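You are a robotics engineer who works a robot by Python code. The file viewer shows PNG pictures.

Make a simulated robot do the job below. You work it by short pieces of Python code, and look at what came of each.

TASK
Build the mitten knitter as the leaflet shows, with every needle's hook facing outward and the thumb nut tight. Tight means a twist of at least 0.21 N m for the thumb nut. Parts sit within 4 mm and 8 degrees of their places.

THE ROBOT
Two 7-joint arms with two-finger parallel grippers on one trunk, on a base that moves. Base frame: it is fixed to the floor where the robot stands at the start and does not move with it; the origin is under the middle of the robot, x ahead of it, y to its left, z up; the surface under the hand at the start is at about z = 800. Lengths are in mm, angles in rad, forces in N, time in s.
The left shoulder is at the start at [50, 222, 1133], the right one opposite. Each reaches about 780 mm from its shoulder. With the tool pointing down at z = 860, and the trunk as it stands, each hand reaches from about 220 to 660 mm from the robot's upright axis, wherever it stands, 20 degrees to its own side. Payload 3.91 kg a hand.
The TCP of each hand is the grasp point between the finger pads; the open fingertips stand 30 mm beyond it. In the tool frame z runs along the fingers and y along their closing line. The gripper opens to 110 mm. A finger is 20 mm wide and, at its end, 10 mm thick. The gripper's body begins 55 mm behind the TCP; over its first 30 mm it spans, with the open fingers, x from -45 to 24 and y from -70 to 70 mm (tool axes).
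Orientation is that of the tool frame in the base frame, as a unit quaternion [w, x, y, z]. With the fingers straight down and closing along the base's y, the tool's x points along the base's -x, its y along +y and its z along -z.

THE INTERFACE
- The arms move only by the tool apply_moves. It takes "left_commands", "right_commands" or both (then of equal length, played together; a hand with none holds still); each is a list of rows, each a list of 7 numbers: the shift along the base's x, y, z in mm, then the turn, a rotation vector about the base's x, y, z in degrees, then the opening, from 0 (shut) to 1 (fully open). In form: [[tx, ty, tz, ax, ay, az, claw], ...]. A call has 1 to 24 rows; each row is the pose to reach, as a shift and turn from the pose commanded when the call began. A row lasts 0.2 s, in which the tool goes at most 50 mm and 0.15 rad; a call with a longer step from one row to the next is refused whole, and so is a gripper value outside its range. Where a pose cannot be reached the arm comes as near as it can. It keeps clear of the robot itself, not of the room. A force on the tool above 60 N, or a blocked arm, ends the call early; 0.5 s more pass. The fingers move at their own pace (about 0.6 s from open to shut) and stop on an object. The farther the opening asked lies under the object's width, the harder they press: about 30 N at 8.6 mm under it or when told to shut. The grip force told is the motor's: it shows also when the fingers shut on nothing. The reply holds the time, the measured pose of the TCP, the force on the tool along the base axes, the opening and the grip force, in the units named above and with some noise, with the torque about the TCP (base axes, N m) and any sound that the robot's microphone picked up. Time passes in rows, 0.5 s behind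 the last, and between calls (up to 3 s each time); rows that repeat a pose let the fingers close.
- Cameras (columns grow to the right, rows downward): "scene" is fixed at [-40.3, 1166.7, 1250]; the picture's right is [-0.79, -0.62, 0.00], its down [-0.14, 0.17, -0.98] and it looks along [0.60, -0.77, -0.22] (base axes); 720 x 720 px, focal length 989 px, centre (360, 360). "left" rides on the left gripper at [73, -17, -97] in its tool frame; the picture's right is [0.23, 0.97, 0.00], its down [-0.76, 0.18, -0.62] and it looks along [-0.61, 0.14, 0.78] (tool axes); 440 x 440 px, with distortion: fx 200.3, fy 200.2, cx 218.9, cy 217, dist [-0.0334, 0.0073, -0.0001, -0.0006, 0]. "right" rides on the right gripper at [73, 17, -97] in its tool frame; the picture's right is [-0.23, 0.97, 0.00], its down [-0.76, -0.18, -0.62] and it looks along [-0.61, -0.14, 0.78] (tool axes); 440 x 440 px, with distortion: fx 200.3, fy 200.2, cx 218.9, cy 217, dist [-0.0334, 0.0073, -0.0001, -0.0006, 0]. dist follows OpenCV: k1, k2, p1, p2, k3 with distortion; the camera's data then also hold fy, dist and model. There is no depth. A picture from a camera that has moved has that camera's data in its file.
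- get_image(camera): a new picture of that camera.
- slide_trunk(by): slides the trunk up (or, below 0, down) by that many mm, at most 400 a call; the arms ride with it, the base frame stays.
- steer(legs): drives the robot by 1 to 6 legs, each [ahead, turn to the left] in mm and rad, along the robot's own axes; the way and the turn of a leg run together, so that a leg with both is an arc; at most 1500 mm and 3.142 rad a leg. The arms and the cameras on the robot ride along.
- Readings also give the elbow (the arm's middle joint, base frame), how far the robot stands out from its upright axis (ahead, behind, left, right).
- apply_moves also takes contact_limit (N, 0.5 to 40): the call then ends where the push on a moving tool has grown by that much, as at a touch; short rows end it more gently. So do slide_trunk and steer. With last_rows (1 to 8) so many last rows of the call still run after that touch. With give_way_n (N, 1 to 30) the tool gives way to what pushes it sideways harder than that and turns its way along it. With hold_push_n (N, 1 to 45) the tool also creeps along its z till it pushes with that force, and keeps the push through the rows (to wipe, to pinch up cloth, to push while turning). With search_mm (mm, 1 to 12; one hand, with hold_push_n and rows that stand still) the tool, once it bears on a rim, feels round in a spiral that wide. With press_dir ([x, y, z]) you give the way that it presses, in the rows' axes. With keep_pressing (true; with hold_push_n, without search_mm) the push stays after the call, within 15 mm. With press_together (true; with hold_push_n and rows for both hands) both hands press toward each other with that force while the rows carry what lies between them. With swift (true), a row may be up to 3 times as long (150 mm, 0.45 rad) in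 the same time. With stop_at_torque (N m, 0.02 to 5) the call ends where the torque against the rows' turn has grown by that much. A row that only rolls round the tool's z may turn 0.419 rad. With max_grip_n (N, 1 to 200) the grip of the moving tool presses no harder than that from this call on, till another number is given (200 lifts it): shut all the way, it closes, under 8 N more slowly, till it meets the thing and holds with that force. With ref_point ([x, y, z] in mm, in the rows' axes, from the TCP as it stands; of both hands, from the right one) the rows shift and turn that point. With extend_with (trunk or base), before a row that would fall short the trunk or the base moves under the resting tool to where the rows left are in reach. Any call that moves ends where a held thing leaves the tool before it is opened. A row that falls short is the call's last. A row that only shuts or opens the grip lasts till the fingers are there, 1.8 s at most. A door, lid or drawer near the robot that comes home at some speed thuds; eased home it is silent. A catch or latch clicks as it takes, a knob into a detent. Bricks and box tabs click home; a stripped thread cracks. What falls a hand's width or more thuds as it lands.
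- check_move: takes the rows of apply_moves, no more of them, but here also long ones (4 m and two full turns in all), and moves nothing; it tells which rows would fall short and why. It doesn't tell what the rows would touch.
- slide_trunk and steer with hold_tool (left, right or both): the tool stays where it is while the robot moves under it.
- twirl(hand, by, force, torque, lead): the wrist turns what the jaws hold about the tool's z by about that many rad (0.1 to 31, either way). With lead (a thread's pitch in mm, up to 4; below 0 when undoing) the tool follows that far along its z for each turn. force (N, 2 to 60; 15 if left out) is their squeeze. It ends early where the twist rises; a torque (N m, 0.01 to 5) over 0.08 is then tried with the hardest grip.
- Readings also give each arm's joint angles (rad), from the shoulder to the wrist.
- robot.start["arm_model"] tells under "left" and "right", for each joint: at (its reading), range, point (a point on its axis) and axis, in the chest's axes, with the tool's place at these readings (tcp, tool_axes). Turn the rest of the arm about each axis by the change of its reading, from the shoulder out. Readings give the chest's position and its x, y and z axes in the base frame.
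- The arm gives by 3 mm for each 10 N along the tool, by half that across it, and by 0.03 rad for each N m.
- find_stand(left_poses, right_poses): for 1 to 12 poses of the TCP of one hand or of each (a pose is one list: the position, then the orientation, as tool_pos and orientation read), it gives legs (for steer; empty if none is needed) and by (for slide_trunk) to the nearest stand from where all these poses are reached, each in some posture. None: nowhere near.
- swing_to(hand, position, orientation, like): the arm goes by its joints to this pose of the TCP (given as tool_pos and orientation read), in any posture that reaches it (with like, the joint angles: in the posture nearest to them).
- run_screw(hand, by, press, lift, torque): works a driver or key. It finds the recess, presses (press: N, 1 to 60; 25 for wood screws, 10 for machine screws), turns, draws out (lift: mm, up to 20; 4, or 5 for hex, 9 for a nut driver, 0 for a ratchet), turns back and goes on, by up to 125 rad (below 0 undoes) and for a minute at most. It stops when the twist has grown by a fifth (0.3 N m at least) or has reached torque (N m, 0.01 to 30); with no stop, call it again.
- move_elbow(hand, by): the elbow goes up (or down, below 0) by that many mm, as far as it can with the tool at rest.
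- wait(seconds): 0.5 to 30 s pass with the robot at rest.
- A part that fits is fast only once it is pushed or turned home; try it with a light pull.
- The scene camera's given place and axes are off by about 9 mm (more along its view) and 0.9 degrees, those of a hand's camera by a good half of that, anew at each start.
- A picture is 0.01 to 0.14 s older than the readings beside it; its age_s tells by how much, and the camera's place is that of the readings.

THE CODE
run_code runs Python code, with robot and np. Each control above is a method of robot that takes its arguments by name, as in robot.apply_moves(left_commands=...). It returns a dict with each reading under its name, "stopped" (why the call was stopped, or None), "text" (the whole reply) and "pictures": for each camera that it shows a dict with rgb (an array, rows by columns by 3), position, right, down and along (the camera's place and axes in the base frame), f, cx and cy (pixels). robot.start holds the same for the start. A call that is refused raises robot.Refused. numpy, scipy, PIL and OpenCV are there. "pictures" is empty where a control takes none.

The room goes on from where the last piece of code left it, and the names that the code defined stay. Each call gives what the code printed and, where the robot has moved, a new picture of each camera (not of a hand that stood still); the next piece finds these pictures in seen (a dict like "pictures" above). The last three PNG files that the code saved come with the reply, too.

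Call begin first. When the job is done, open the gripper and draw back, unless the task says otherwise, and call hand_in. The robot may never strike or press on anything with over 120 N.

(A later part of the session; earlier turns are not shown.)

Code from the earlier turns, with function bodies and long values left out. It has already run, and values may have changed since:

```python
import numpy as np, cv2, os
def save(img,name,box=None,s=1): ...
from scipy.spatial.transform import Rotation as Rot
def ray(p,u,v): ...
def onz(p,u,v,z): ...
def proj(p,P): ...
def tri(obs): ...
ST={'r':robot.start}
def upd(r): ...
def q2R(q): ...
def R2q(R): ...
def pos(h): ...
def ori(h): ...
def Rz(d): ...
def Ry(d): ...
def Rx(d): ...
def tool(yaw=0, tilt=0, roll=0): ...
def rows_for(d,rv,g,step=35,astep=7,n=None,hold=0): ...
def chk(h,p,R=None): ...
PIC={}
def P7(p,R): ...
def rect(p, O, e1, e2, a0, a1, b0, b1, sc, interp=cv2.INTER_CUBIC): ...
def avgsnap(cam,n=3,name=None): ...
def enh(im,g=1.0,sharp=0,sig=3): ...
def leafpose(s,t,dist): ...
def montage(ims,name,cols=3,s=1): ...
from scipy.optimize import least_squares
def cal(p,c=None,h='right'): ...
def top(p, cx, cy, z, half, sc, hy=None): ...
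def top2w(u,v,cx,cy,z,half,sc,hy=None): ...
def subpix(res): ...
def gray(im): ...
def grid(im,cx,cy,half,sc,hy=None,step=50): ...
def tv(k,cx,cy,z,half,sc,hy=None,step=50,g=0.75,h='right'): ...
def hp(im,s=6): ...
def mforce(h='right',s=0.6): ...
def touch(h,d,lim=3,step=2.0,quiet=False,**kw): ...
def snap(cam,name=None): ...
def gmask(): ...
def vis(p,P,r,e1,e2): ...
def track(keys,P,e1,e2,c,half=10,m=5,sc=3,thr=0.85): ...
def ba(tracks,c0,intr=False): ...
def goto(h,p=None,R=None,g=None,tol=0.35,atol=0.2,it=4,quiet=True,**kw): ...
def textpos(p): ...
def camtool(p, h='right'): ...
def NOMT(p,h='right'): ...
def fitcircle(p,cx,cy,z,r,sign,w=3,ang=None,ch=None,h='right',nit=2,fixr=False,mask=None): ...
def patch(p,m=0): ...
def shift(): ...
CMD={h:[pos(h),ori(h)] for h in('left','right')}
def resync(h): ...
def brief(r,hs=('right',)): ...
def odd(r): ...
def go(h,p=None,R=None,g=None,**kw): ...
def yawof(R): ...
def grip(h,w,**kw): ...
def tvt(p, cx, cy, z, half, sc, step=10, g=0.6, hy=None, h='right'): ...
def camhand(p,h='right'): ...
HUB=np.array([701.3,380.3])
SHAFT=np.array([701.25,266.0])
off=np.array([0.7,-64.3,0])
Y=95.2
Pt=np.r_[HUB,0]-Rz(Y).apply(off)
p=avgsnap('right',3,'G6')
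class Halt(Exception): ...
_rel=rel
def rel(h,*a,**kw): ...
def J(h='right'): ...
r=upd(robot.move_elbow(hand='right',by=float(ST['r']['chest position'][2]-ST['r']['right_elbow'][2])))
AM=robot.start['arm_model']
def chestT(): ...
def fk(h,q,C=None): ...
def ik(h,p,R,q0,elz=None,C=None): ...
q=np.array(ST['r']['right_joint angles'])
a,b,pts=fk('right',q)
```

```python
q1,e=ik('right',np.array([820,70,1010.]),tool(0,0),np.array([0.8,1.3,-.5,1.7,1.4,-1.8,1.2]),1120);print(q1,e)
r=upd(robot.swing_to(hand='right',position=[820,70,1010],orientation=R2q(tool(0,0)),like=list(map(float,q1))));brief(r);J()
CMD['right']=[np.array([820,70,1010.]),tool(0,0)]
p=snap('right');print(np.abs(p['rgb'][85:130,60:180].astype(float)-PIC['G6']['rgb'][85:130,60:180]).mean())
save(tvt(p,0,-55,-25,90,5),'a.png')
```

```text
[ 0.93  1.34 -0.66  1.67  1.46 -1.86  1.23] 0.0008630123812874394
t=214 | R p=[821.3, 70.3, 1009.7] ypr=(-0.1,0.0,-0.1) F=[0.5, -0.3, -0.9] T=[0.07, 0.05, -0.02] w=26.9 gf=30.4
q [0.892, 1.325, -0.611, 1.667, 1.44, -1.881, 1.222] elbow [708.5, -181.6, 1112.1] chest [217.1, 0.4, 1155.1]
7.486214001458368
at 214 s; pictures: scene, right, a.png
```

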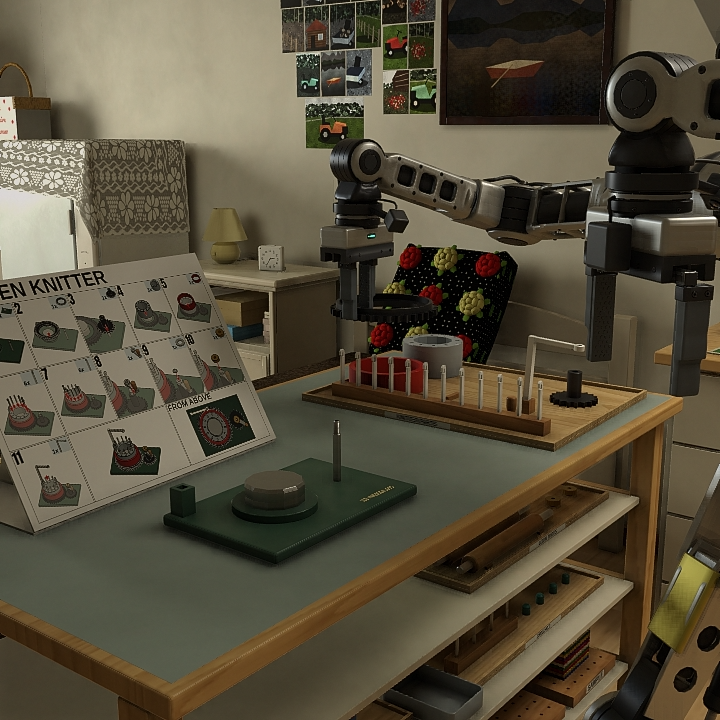

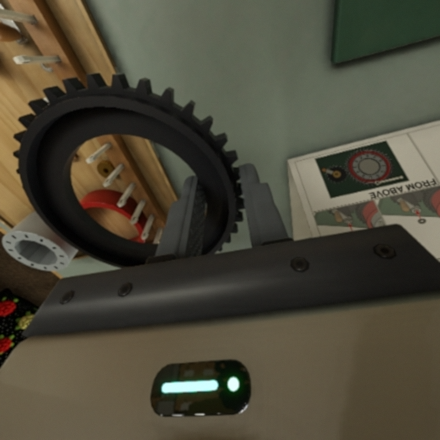

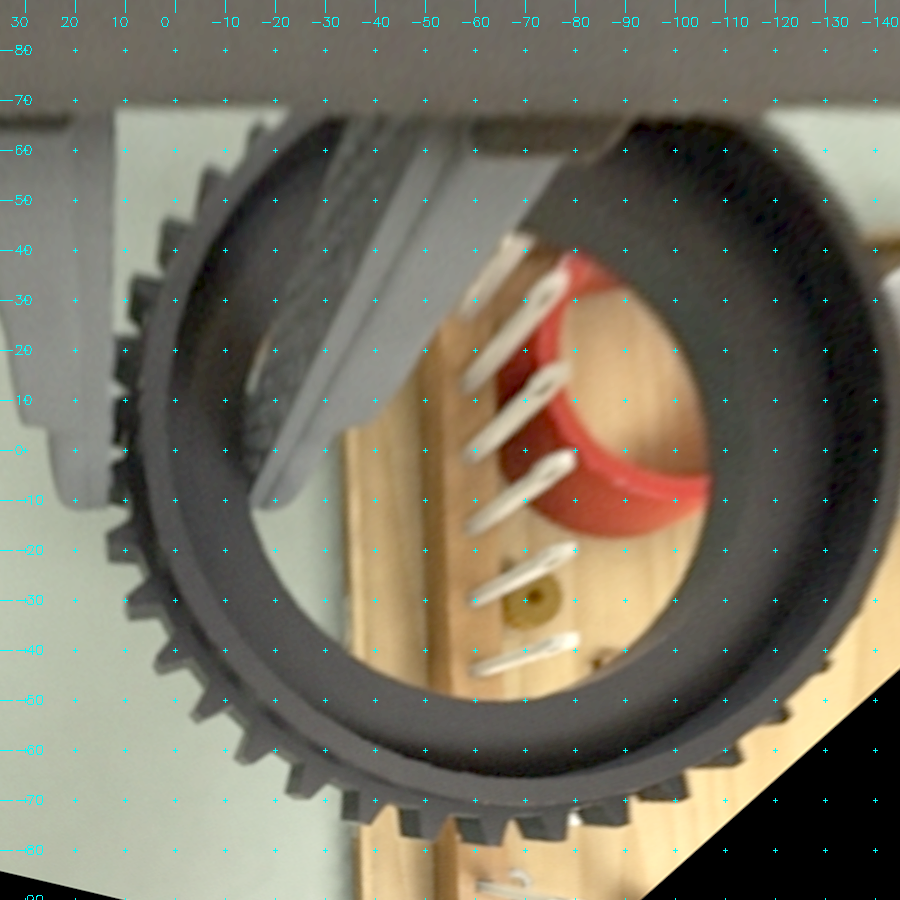

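```python
go('right',[720,200,990],tool(30,0),step=20,astep=5);J()
off=np.array([0.4,-64.3,0]);Pt=np.r_[HUB,0]-Rz(Y).apply(off)
go('right',[Pt[0],Pt[1],970],tool(Y,0),step=20,astep=5);J()
go('right',[Pt[0],Pt[1],890],step=15,hold=2);J()
p=avgsnap('right',3,'G6')
montage([tvt(p,0,-55,-25,80,4.5),tvt(p,0,-55,847.5-pos('right')[2],80,4.5)],'a.png',2)
```

```text
t=216 | R p=[721.2, 199.9, 990.1] ypr=(29.8,-0.3,-0.1) F=[-0.1, 0.3, -1.3] T=[0.03, 0.04, 0.0] w=26.9 gf=30.1
q [1.244, 0.998, -1.038, 1.738, 1.436, -1.848, 1.127] elbow [723.7, -80.3, 1105.8] chest [215.6, 0.3, 1150.3]
t=219 | R p=[638.7, 374.7, 968.9] ypr=(95.3,0.4,0.1) F=[0.3, -0.2, -2.6] T=[-0.03, 0.13, 0.02] w=26.9 gf=29.6
q [1.386, 0.403, -1.237, 1.22, 1.316, -1.747, 0.077] elbow [666.7, 88.4, 1112.1] chest [215.7, 0.2, 1157.5]
t=221 | R p=[637.2, 373.4, 890.0] ypr=(95.2,0.2,0.1) F=[-0.09, 0.31, -1.87] T=[-0.02, 0.09, 0.03] w=26.9 gf=29.9
q [1.251, 0.394, -1.274, 1.189, 1.234, -1.609, 0.056] elbow [663.4, 86.1, 1071.7] chest [215.6, 0.2, 1157.5]
at 221 s; pictures: scene, right, a.png
```

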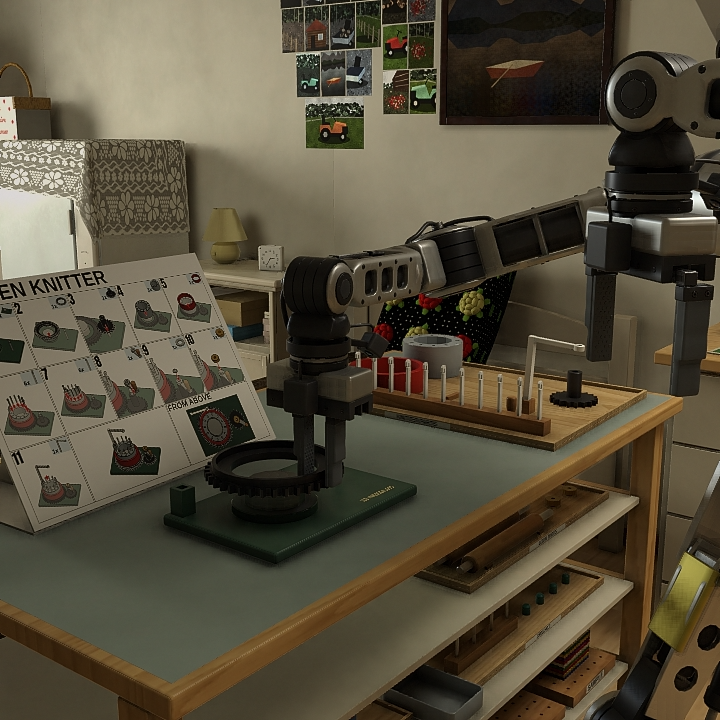

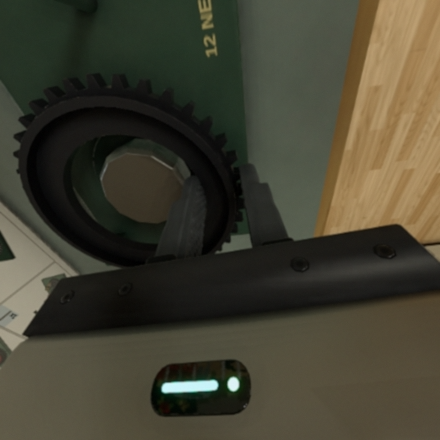

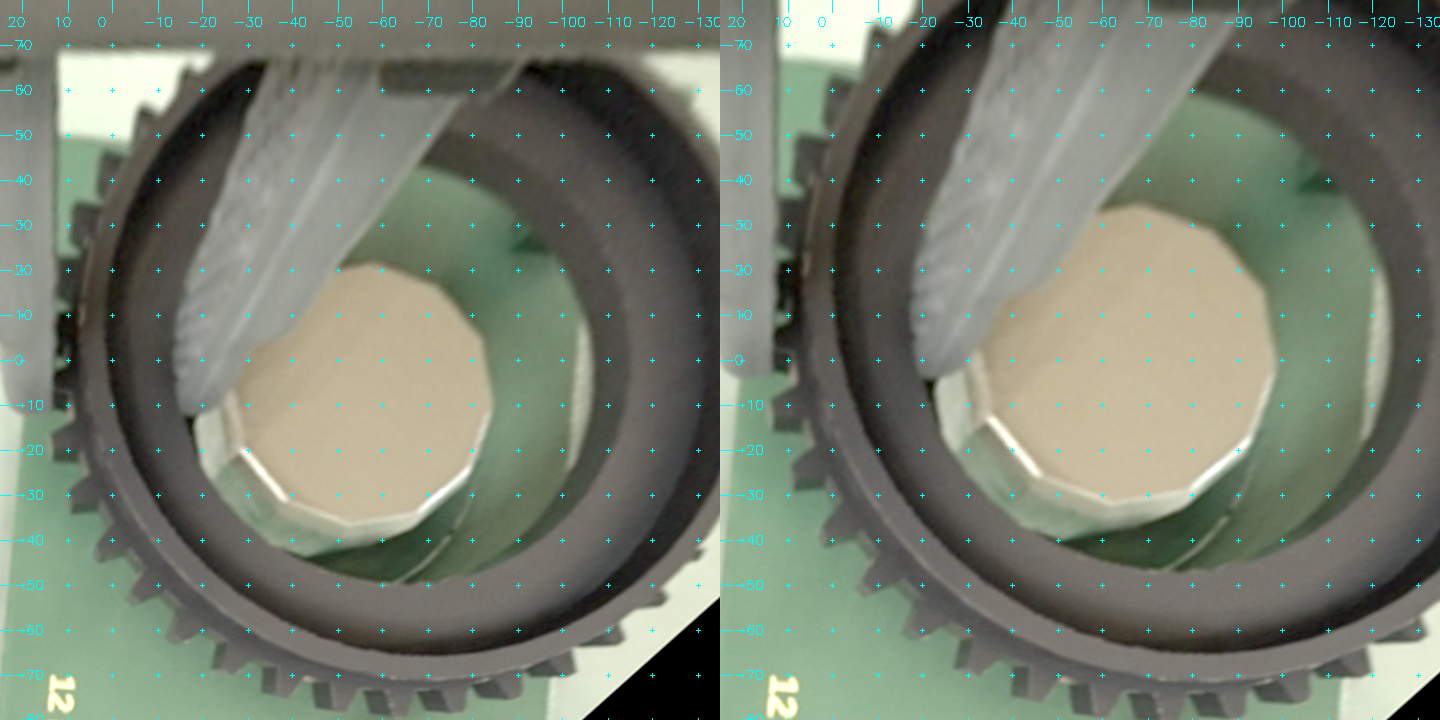

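```python
d=Rz(Y).apply([0.7,-0.7,0])
r=rel('right',d+[0,0,-28],step=3,contact_limit=4)
p=avgsnap('right',2,'G7')
if not r['stopped']:
    r=rel('right',[0,0,-11],step=1,contact_limit=4)
print(mforce(),ST['r']['right_torque'],pos('right'),CMD['right'][0])
p=avgsnap('right',3,'G8')
montage([tvt(PIC['G7'],0,-55,-25,80,4.5),tvt(p,0,-55,-25,80,4.5)],'a.png',2)
sc=snap('scene');save(enh(sc['rgb'],.6),'b.png',(160,420,400,560),5)
```

```text
t=223 | R p=[637.5, 374.8, 862.3] ypr=(95.2,0.4,0.1) F=[-0.8, 1.0, -1.4] T=[-0.03, 0.08, -0.02] w=26.9 gf=29.8
t=226 | R p=[636.6, 376.1, 856.4] ypr=(95.1,0.2,-0.0) F=[-0.1, -0.1, 0.4] T=[-0.01, 0.08, 0.02] w=26.9 gf=29.6 || stopped in row 10 (right hand): the force on the tool changed by as much as was asked; the commanded pose now lies on the row's line, as far along as the tool got
[-0.82 -0.82  0.56] [-0.11, 0.09, -0.11] [636.8 376.3 856.4] [637.93 374.83 856.4 ]
at 226 s; pictures: scene, right, a.png, b.png
```

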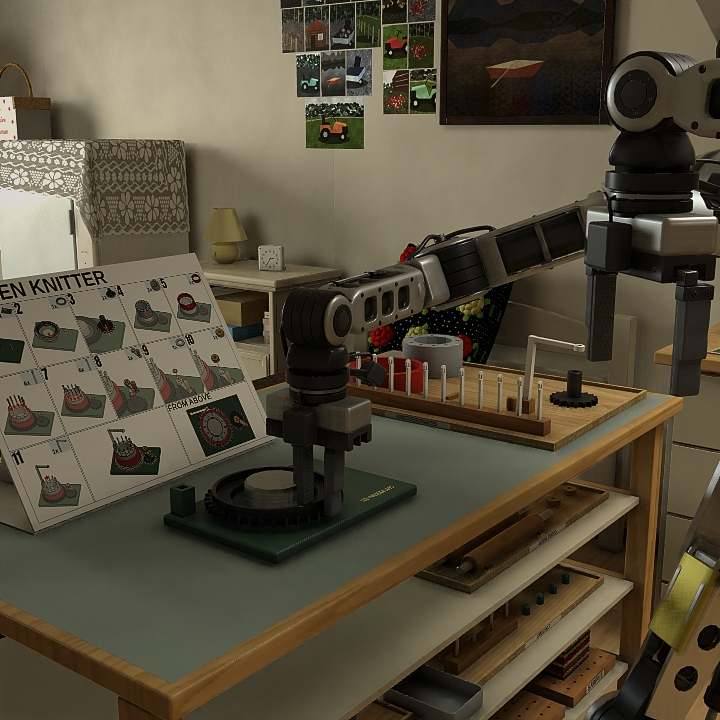

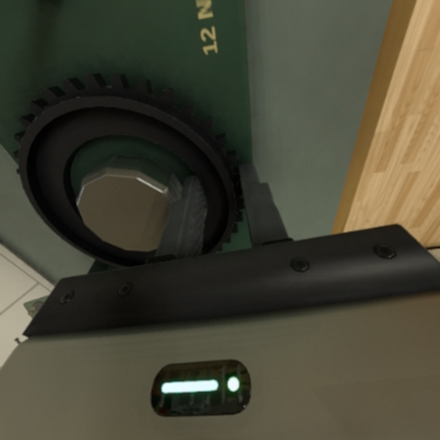

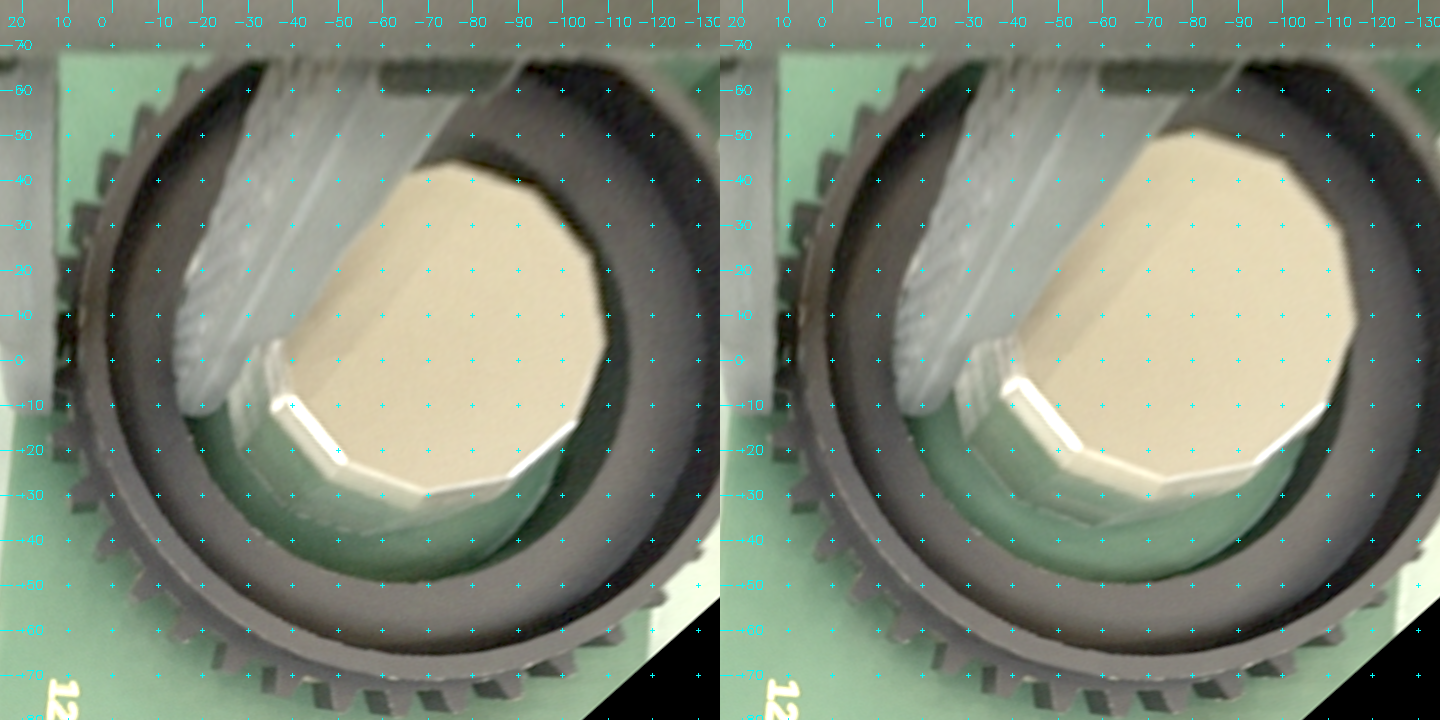

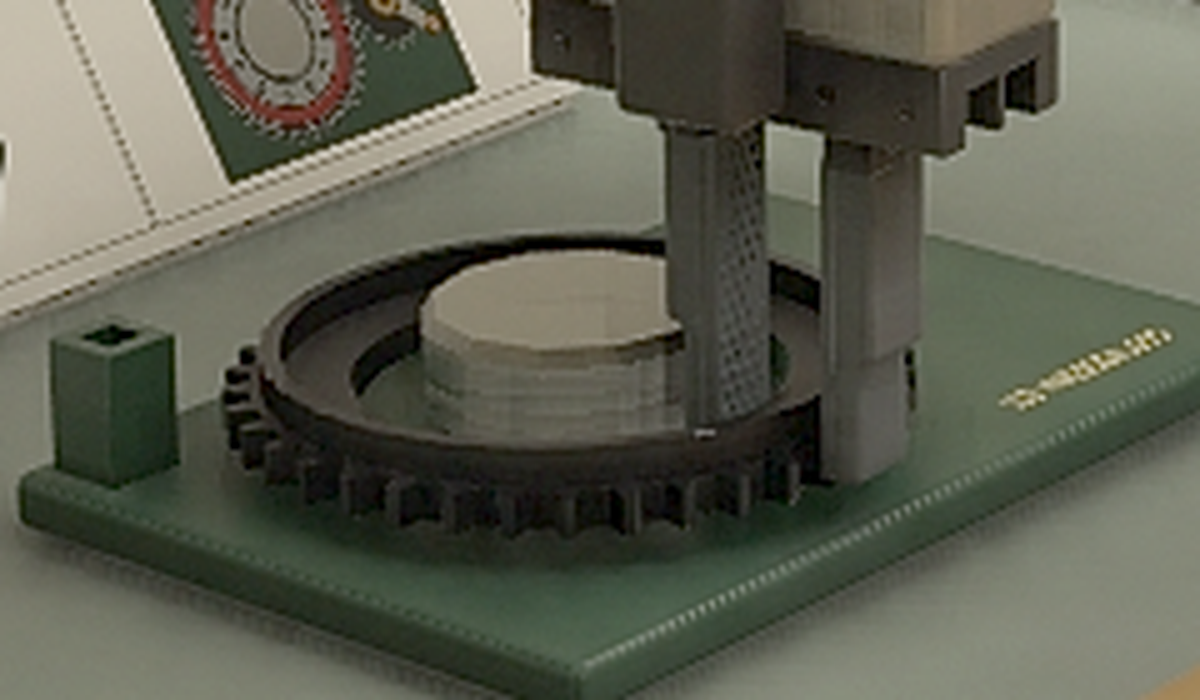

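```python
rel('right',[-0.6,-1.3,0.3],hold=2)
r=rel('right',[0,0,-5],step=0.7,contact_limit=4)
print(mforce(),ST['r']['right_torque'],pos('right'),CMD['right'][0])
```

```text
t=227 | R p=[638.3, 372.9, 855.4] ypr=(95.3,0.2,-0.1) F=[0.46, 0.35, -0.56] T=[0.0, 0.06, 0.05] w=26.8 gf=29.3
t=229 | R p=[638.3, 372.9, 855.4] ypr=(95.3,0.2,-0.1) F=[0.9, -0.6, 0.0] T=[-0.03, 0.05, 0.01] w=26.8 gf=29.7 || stopped in row 6 (right hand): the force on the tool changed by as much as was asked; the commanded pose now lies on the row's line, as far along as the tool got
[0.52 0.13 0.29] [-0.03, 0.09, 0.04] [638.3 372.9 855.4] [637.33 373.53 855.4 ]
at 229 s; pictures: scene
```

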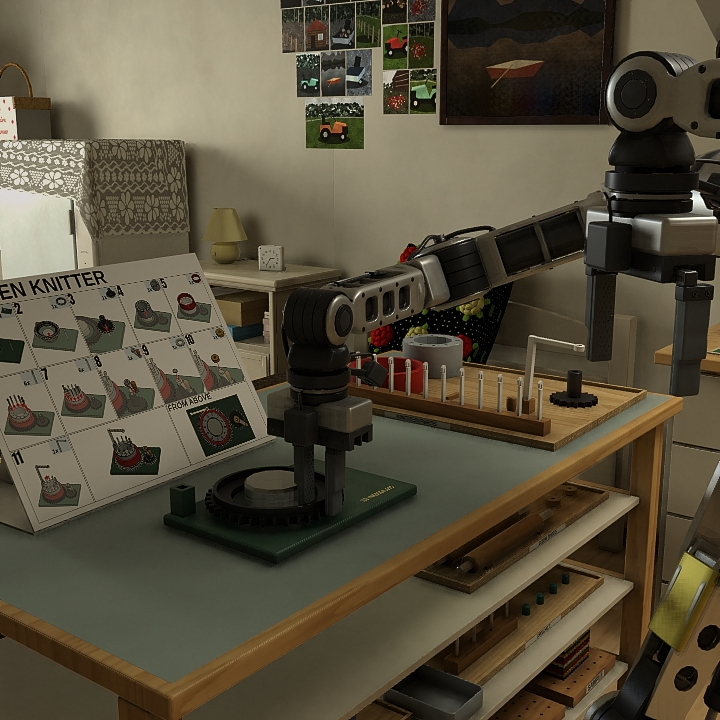

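```python
rel('right',[0,0,0.5],quiet=True)
rel('right',Rz(Y).apply([0,1.0,0]),g=36/110,hold=4)
rel('right',[0,0,50],step=6,hold=1)
go('right',[690,370,930],tool(60,0),g=1,hold=2)
p=avgsnap('right',3,'G9')
save(tv('G9',701,360,824,110,4.5,step=10,g=.5),'a.png')
sc=snap('scene');save(enh(sc['rgb'],.6),'b.png',(160,420,400,560),5)
```

```text
t=231 | R p=[635.5, 372.7, 856.1] ypr=(95.3,0.2,-0.1) F=[0.19, -0.22, 0.16] T=[-0.02, -0.04, 0.0] w=35.6 gf=0.1
t=233 | R p=[637.3, 372.9, 905.3] ypr=(95.3,0.2,-0.1) F=[0.1, -0.3, 0.1] T=[0.0, -0.01, 0.02] w=35.6 gf=0.0
t=235 | R p=[690.8, 371.3, 930.1] ypr=(60.2,0.1,-0.1) F=[0.33, 0.07, 0.09] T=[-0.03, 0.05, 0.0] w=110.0 gf=0.1
at 235 s; pictures: scene, right, a.png, b.png
```

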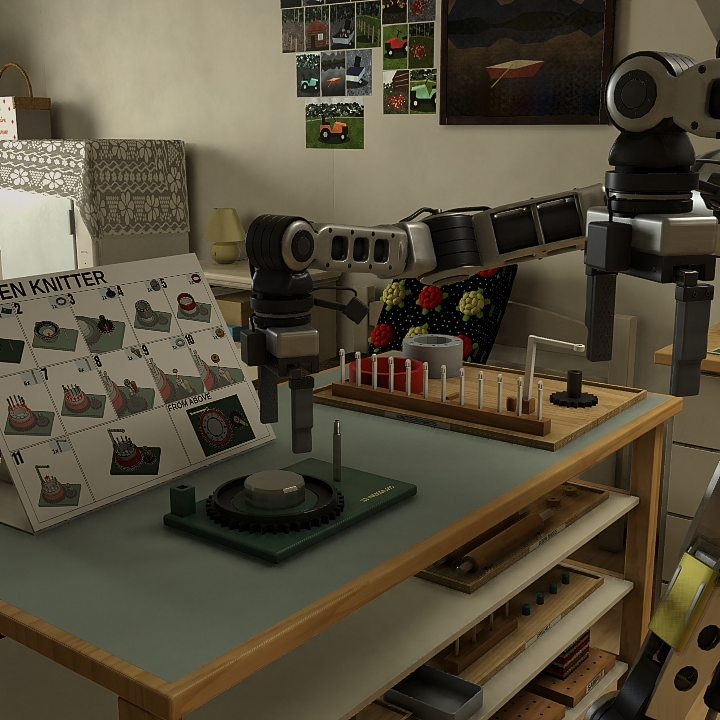

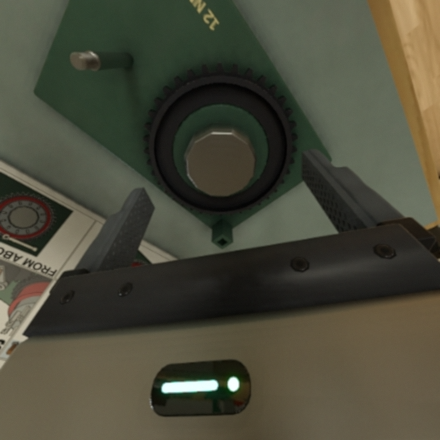

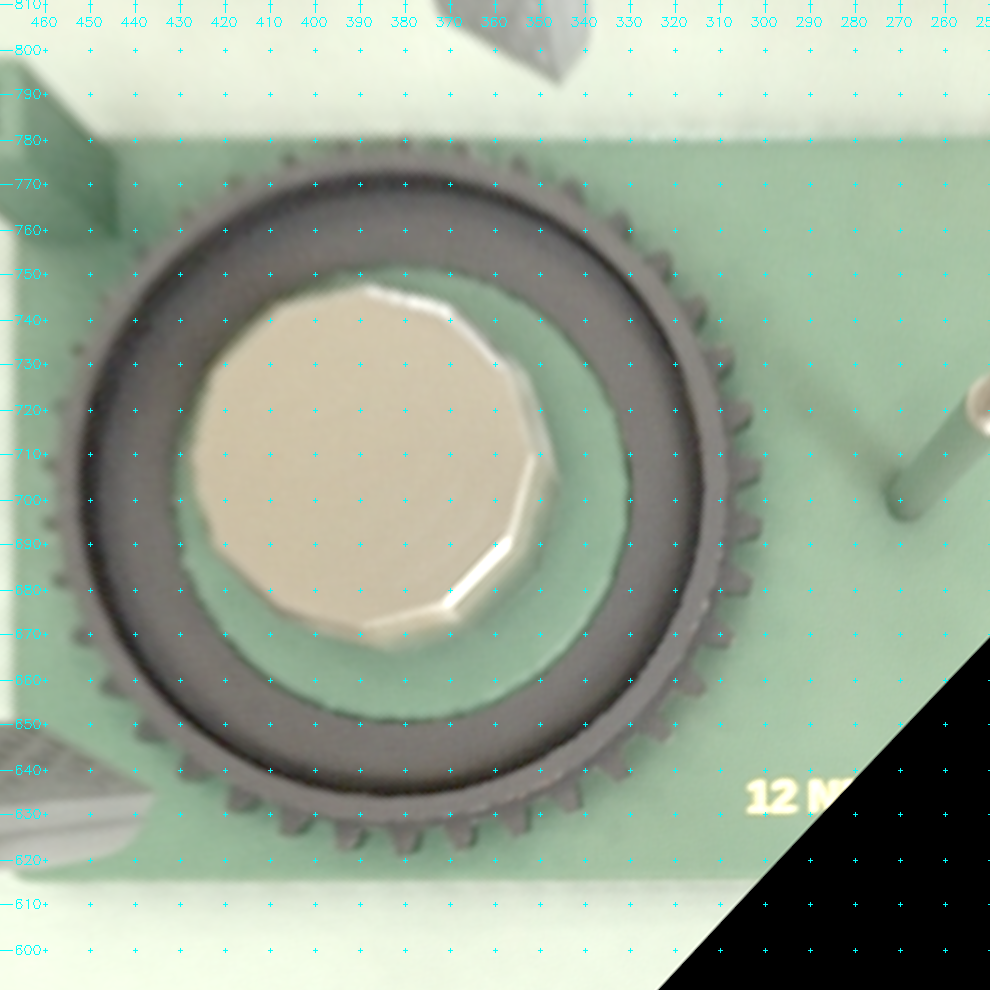

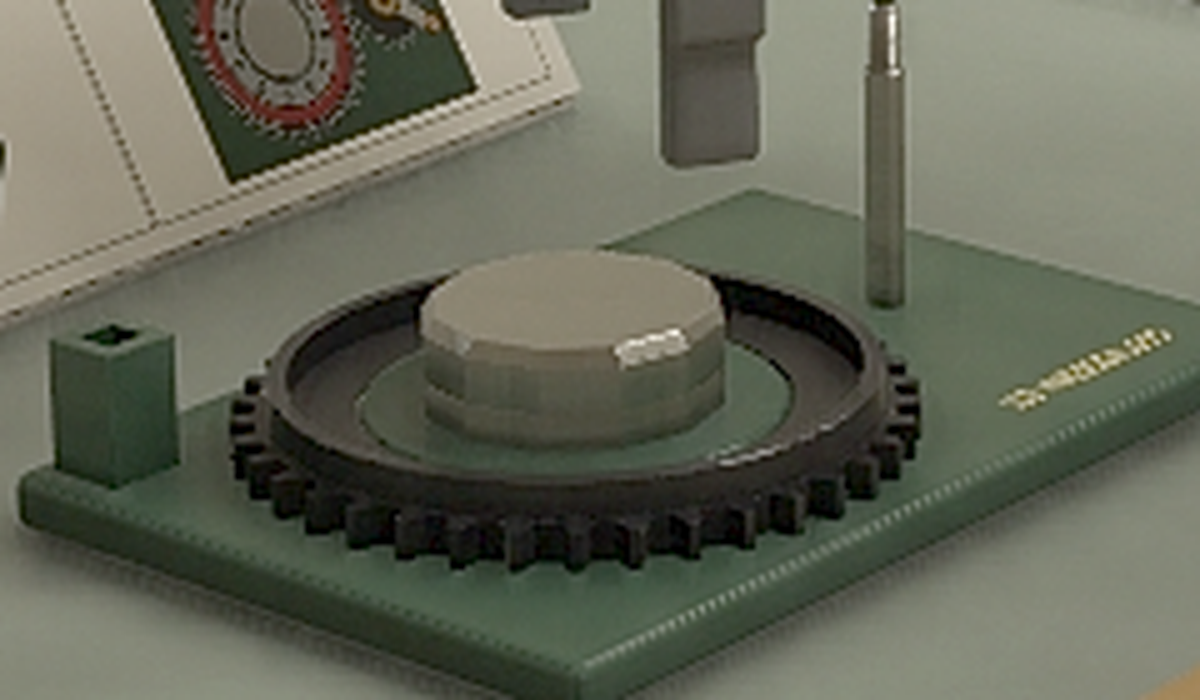

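```python
def heading(): a=ST['r']['chest axes'][0];return np.degrees(np.arctan2(a[1],a[0]))
def rp(ahead,left,z): c=ST['r']['chest position'];return Rz(heading()).apply([ahead,left,0])+[c[0],c[1],z]
def turn_to(deg):
    r=upd(robot.steer(legs=[[0,float(np.radians(deg-heading()))]]))
    resync('left');resync('right')
    if odd(r): brief(r);raise Halt('turn')
    print('heading %.1f'%heading(),r['chest position'],'R',r['right_tool_pos'])
go('right',[690,370,990],quiet=True)
go('right',rp(450,-180,1000),tool(56,0),quiet=True)
turn_to(10)
go('right',[645,-282,1000],tool(0,0),quiet=True)
go('right',[650,-282,915],hold=2);J()
p=avgsnap('right',3,'P0')
montage([tv('P0',645,-282,815,60,6,step=10,g=.5),tv('P0',645,-282,860,60,6,step=10,g=.5)],'a.png',2)
```

```text
heading 10.6 [216.9, 0.1, 1161.5] R [692.9, -94.8, 1000.5]
t=242 | R p=[650.2, -279.1, 917.5] ypr=(-0.2,-0.2,0.1) F=[-0.1, -0.11, -0.33] T=[0.0, 0.03, -0.02] w=110.0 gf=0.1
q [1.122, 1.335, -1.251, 1.977, 1.433, -1.504, 0.817] elbow [443.8, -473.9, 1129.8] chest [216.9, -0.1, 1161.5]
at 242 s; pictures: scene, right, left, a.png
```

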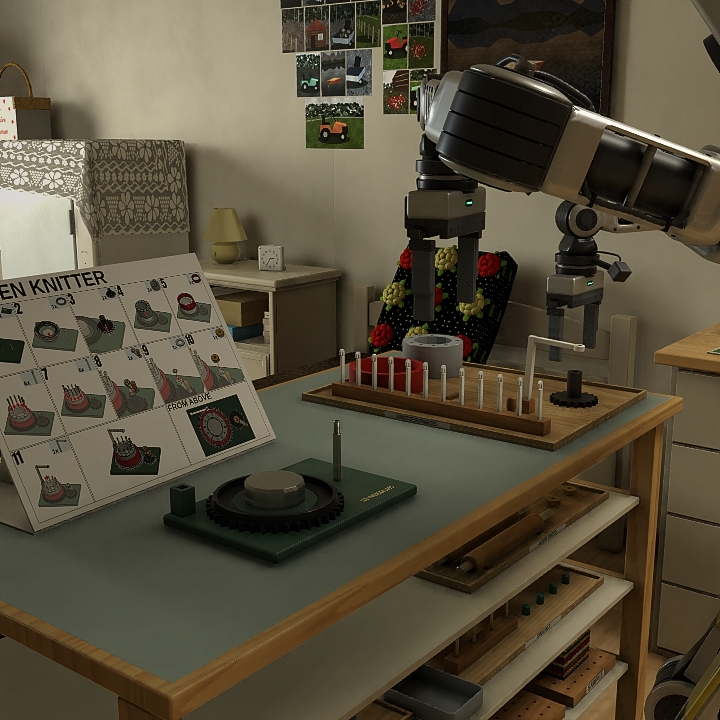

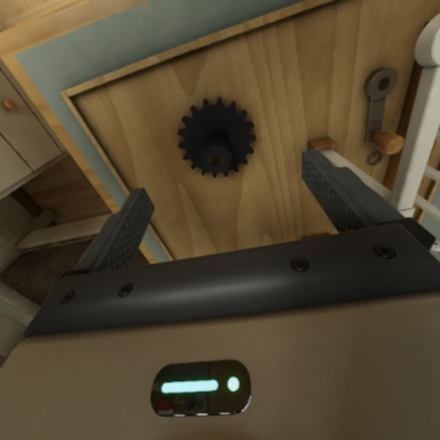

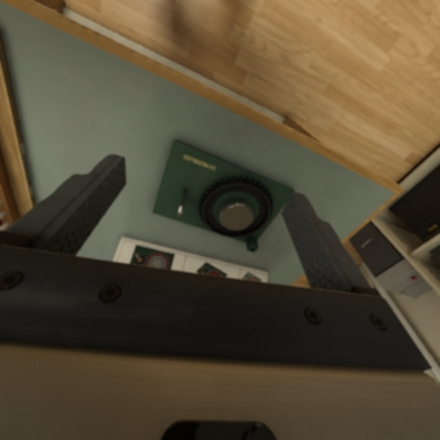

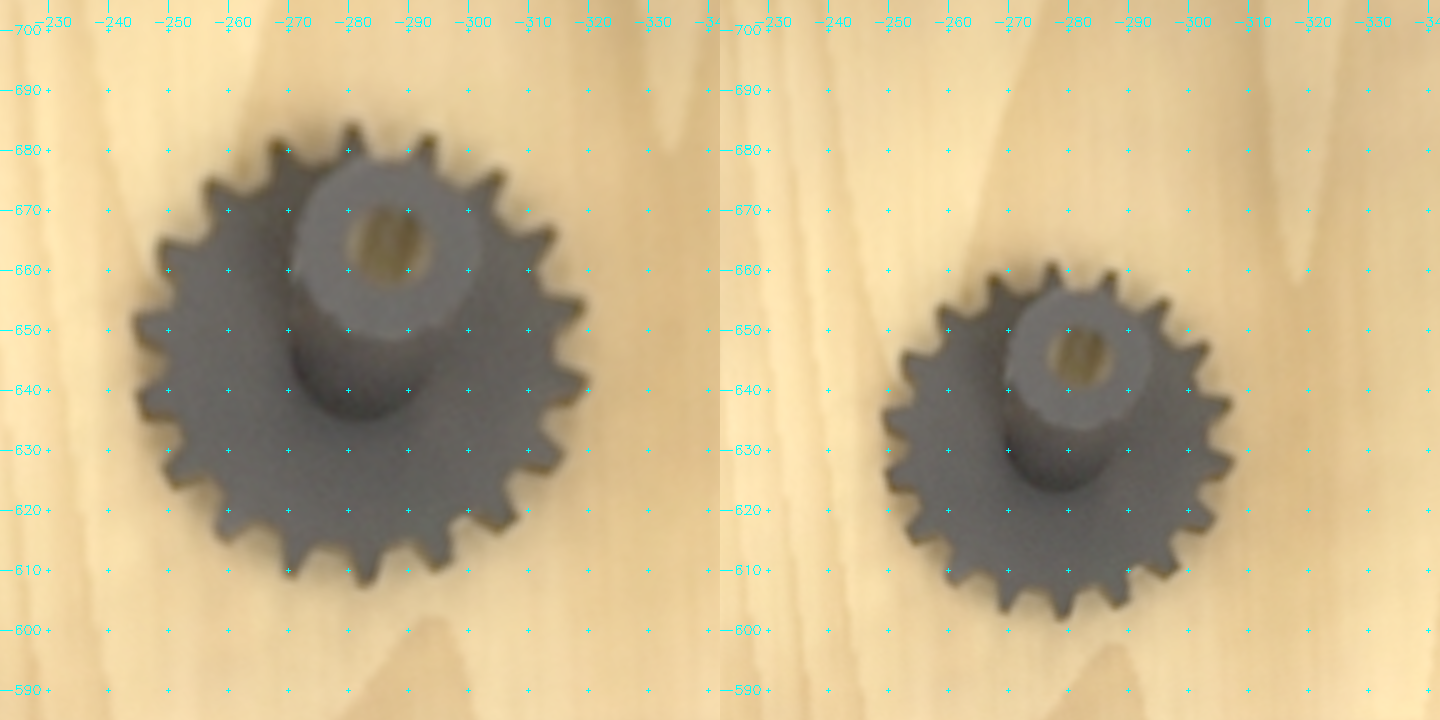

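```python
go('right',[645.7,-282,890],tool(0,0),g=44/110,quiet=True)
r=go('right',[645.7,-282,859],step=4,contact_limit=4)
p=avgsnap('right',2,'P1')
if not r['stopped']:
    grip('right',0)
    rel('right',[0,0,20],step=5,hold=3)
    go('right',[660,-282,1000],step=20,hold=2)
p=avgsnap('right',3,'P2')
montage([tvt(PIC['P1'],0,0,815-859,50,5),tvt(p,0,0,815-859,50,5),tvt(p,0,0,0,50,5)],'a.png',3)
```

```text
t=245 | R p=[646.3, -281.0, 860.6] ypr=(-0.2,-0.2,0.1) F=[0.1, -0.4, 0.1] T=[0.02, -0.02, 0.03] w=43.7 gf=0.1
t=246 | R p=[645.9, -281.3, 860.5] ypr=(-0.2,-0.2,0.1) F=[0.2, 0.01, 0.0] T=[0.01, -0.02, 0.03] w=22.7 gf=30.1
t=248 | R p=[647.8, -281.8, 879.1] ypr=(-0.2,-0.2,0.1) F=[-0.23, -0.03, -0.37] T=[0.02, -0.01, -0.01] w=22.7 gf=30.4
t=250 | R p=[661.0, -281.3, 1000.6] ypr=(-0.2,-0.2,0.1) F=[-0.36, 0.29, -0.39] T=[-0.04, 0.02, 0.0] w=22.7 gf=30.1
at 250 s; pictures: scene, right, a.png
```

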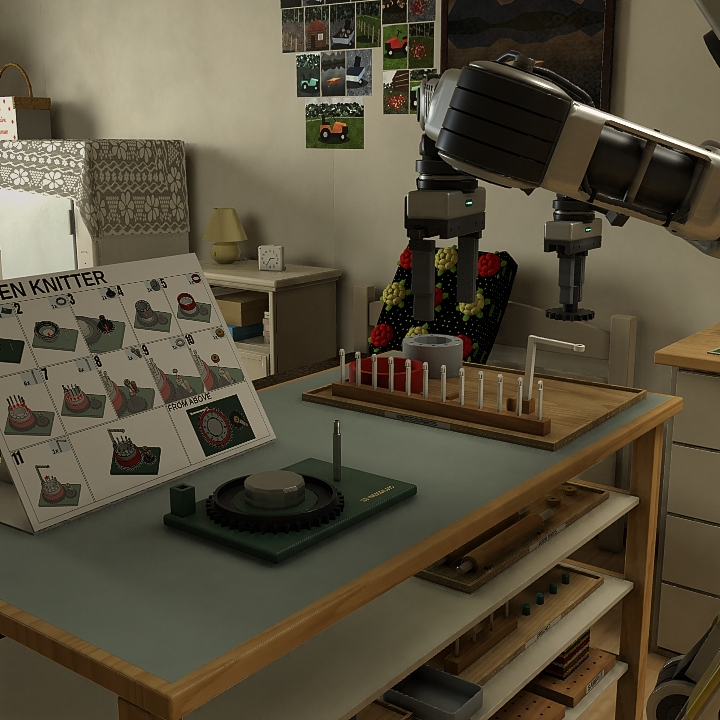

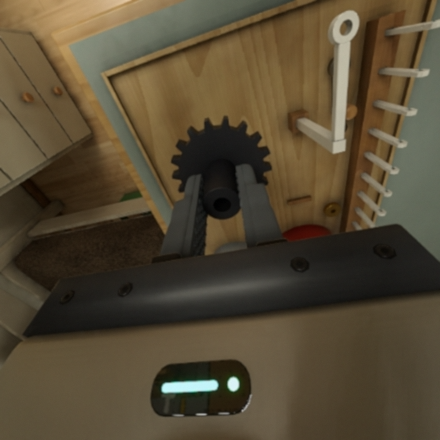

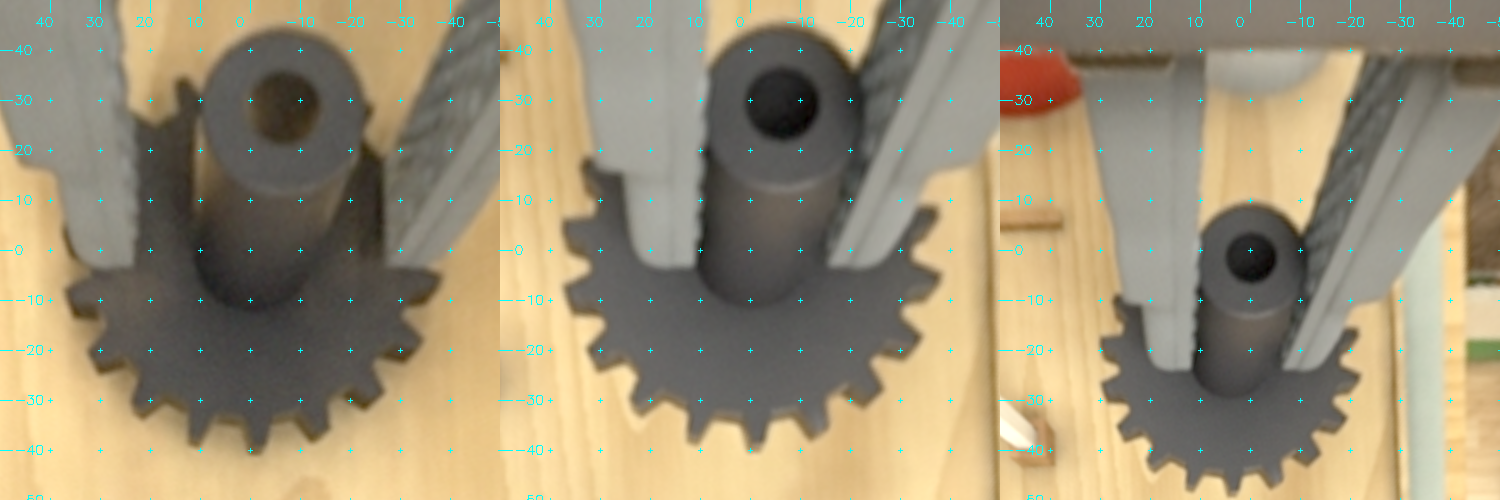

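```python
go('right',rp(450,-180,1010),tool(10,0),quiet=True)
turn_to(56)
Y=49.6
Ph=np.r_[SHAFT,0]+Rz(Y).apply([45,0,0])
go('right',[Ph[0],Ph[1],1000],tool(Y,0),quiet=True)
go('right',[Ph[0],Ph[1],953],hold=2);J()
p=avgsnap('right',3,'P3')
montage([tv(p,SHAFT[0],SHAFT[1],891.5,25,14,step=5,g=.6),tv(p,SHAFT[0],SHAFT[1],816,25,14,step=5,g=.6)],'a.png',2)
print(NOMT(p)[1],CMD['right'][0])
```

```text
heading 56.8 [217.1, -0.2, 1165.0] R [616.1, 275.1, 1008.0]
t=256 | R p=[730.3, 302.2, 955.5] ypr=(49.5,0.1,-0.2) F=[-0.17, 0.45, -1.01] T=[0.01, -0.01, -0.02] w=22.7 gf=29.8
q [1.361, 0.717, -1.288, 1.326, 1.379, -1.672, 0.703] elbow [709.8, 17.5, 1121.2] chest [216.9, -0.1, 1165.0]
[730.18 302.6  955.8 ] [730.42 300.27 953.  ]
at 256 s; pictures: scene, right, left, a.png
```

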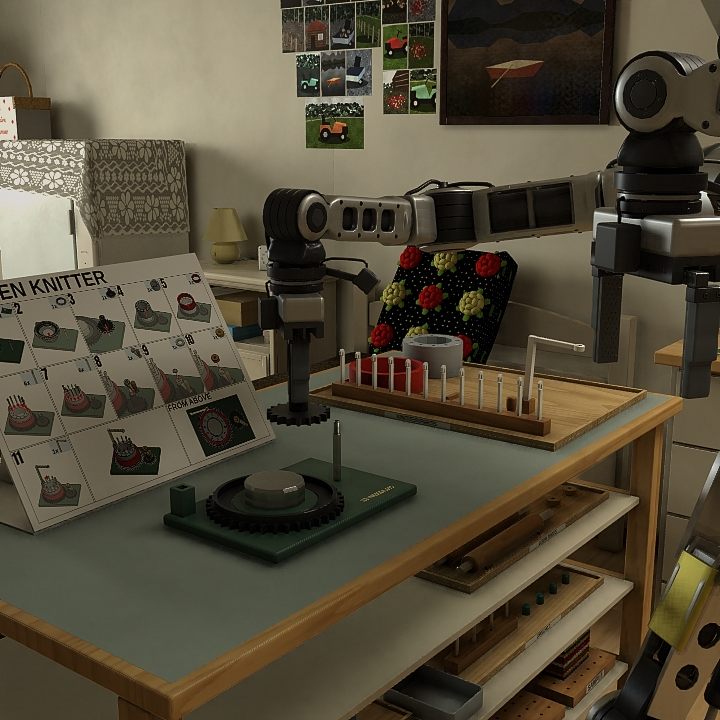

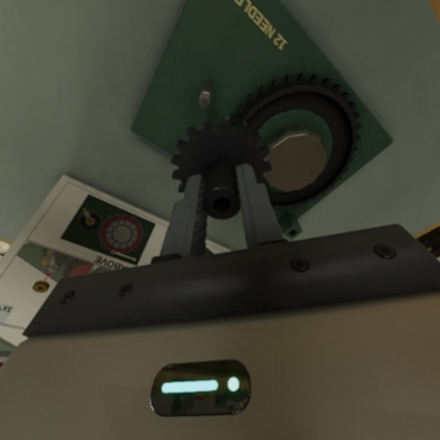

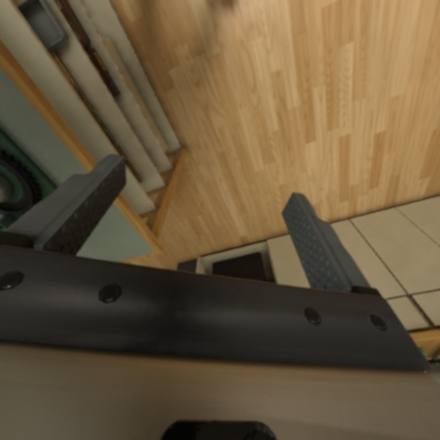

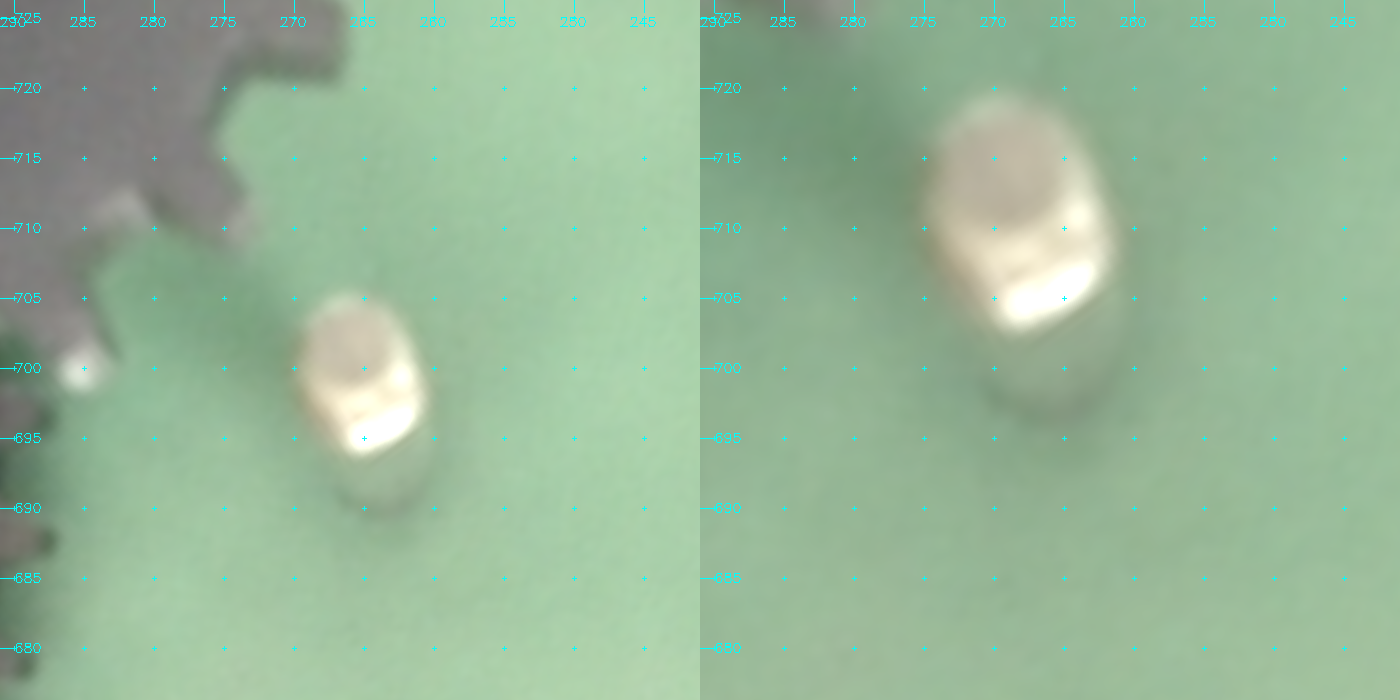

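```python
def est(h='right'):
    p=snap(h);return 0.5*(NOMT(p,h)[1]+pos(h))
def blend(h='right',k=0.5):
    e=est(h)-CMD[h][0];CMD[h][0]=CMD[h][0]+k*e;return e
print(blend(k=0.8))
Pt=np.r_[SHAFT,0]-Rz(Y).apply([-0.3,-0.3,0])
go('right',[Pt[0],Pt[1],952],hold=1);print(blend())
go('right',[Pt[0],Pt[1],950],hold=1);print(est())
r=rel('right',[0,0,-30],step=1.5,contact_limit=3);print(mforce(),ST['r']['right_torque'],est())
```

```text
[-0.18  2.13  2.65]
t=257 | R p=[700.9, 266.8, 953.1] ypr=(49.4,-0.2,-0.2) F=[0.2, -0.5, -1.0] T=[-0.01, -0.03, 0.01] w=22.7 gf=29.6
[0.57 0.43 1.07]
t=258 | R p=[702.0, 267.3, 949.8] ypr=(49.4,-0.2,-0.2) F=[0.0, -0.6, -0.8] T=[-0.01, 0.04, 0.0] w=22.7 gf=29.9
[701.41 266.69 949.14]
t=262 | R p=[700.4, 266.0, 918.9] ypr=(49.5,-0.2,-0.1) F=[0.7, -0.5, -1.0] T=[0.0, -0.03, 0.02] w=22.7 gf=30.0
[-0.17 -0.3  -0.4 ] [-0.01, 0.01, -0.01] [701.23 266.49 919.1 ]
at 263 s; pictures: scene, right
```

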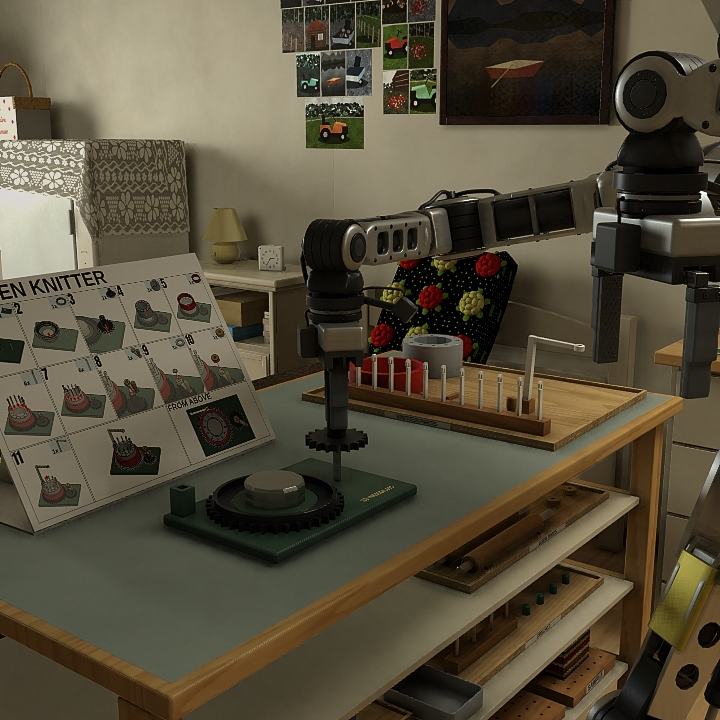

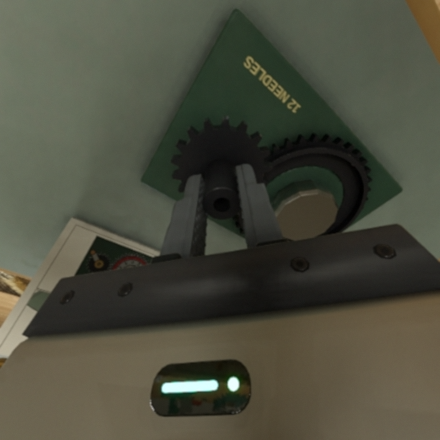

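```python
r=rel('right',[0,0,-36],step=2,contact_limit=4);print(mforce(),ST['r']['right_torque'],est())
p=avgsnap('right',3,'P4')
montage([tv(p,701,295,824,35,10,step=5,g=.5),tv(p,701,295,pos('right')[2]-45,35,10,step=5,g=.5)],'a.png',2)
```

```text
t=267 | R p=[699.7, 266.1, 882.1] ypr=(49.5,-0.3,-0.1) F=[1.9, 0.3, -0.2] T=[0.0, -0.05, -0.04] w=22.7 gf=30.2
[ 0.11  0.   -1.16] [0.05, -0.03, -0.02] [699.96 265.72 882.8 ]
at 268 s; pictures: scene, right, a.png
```

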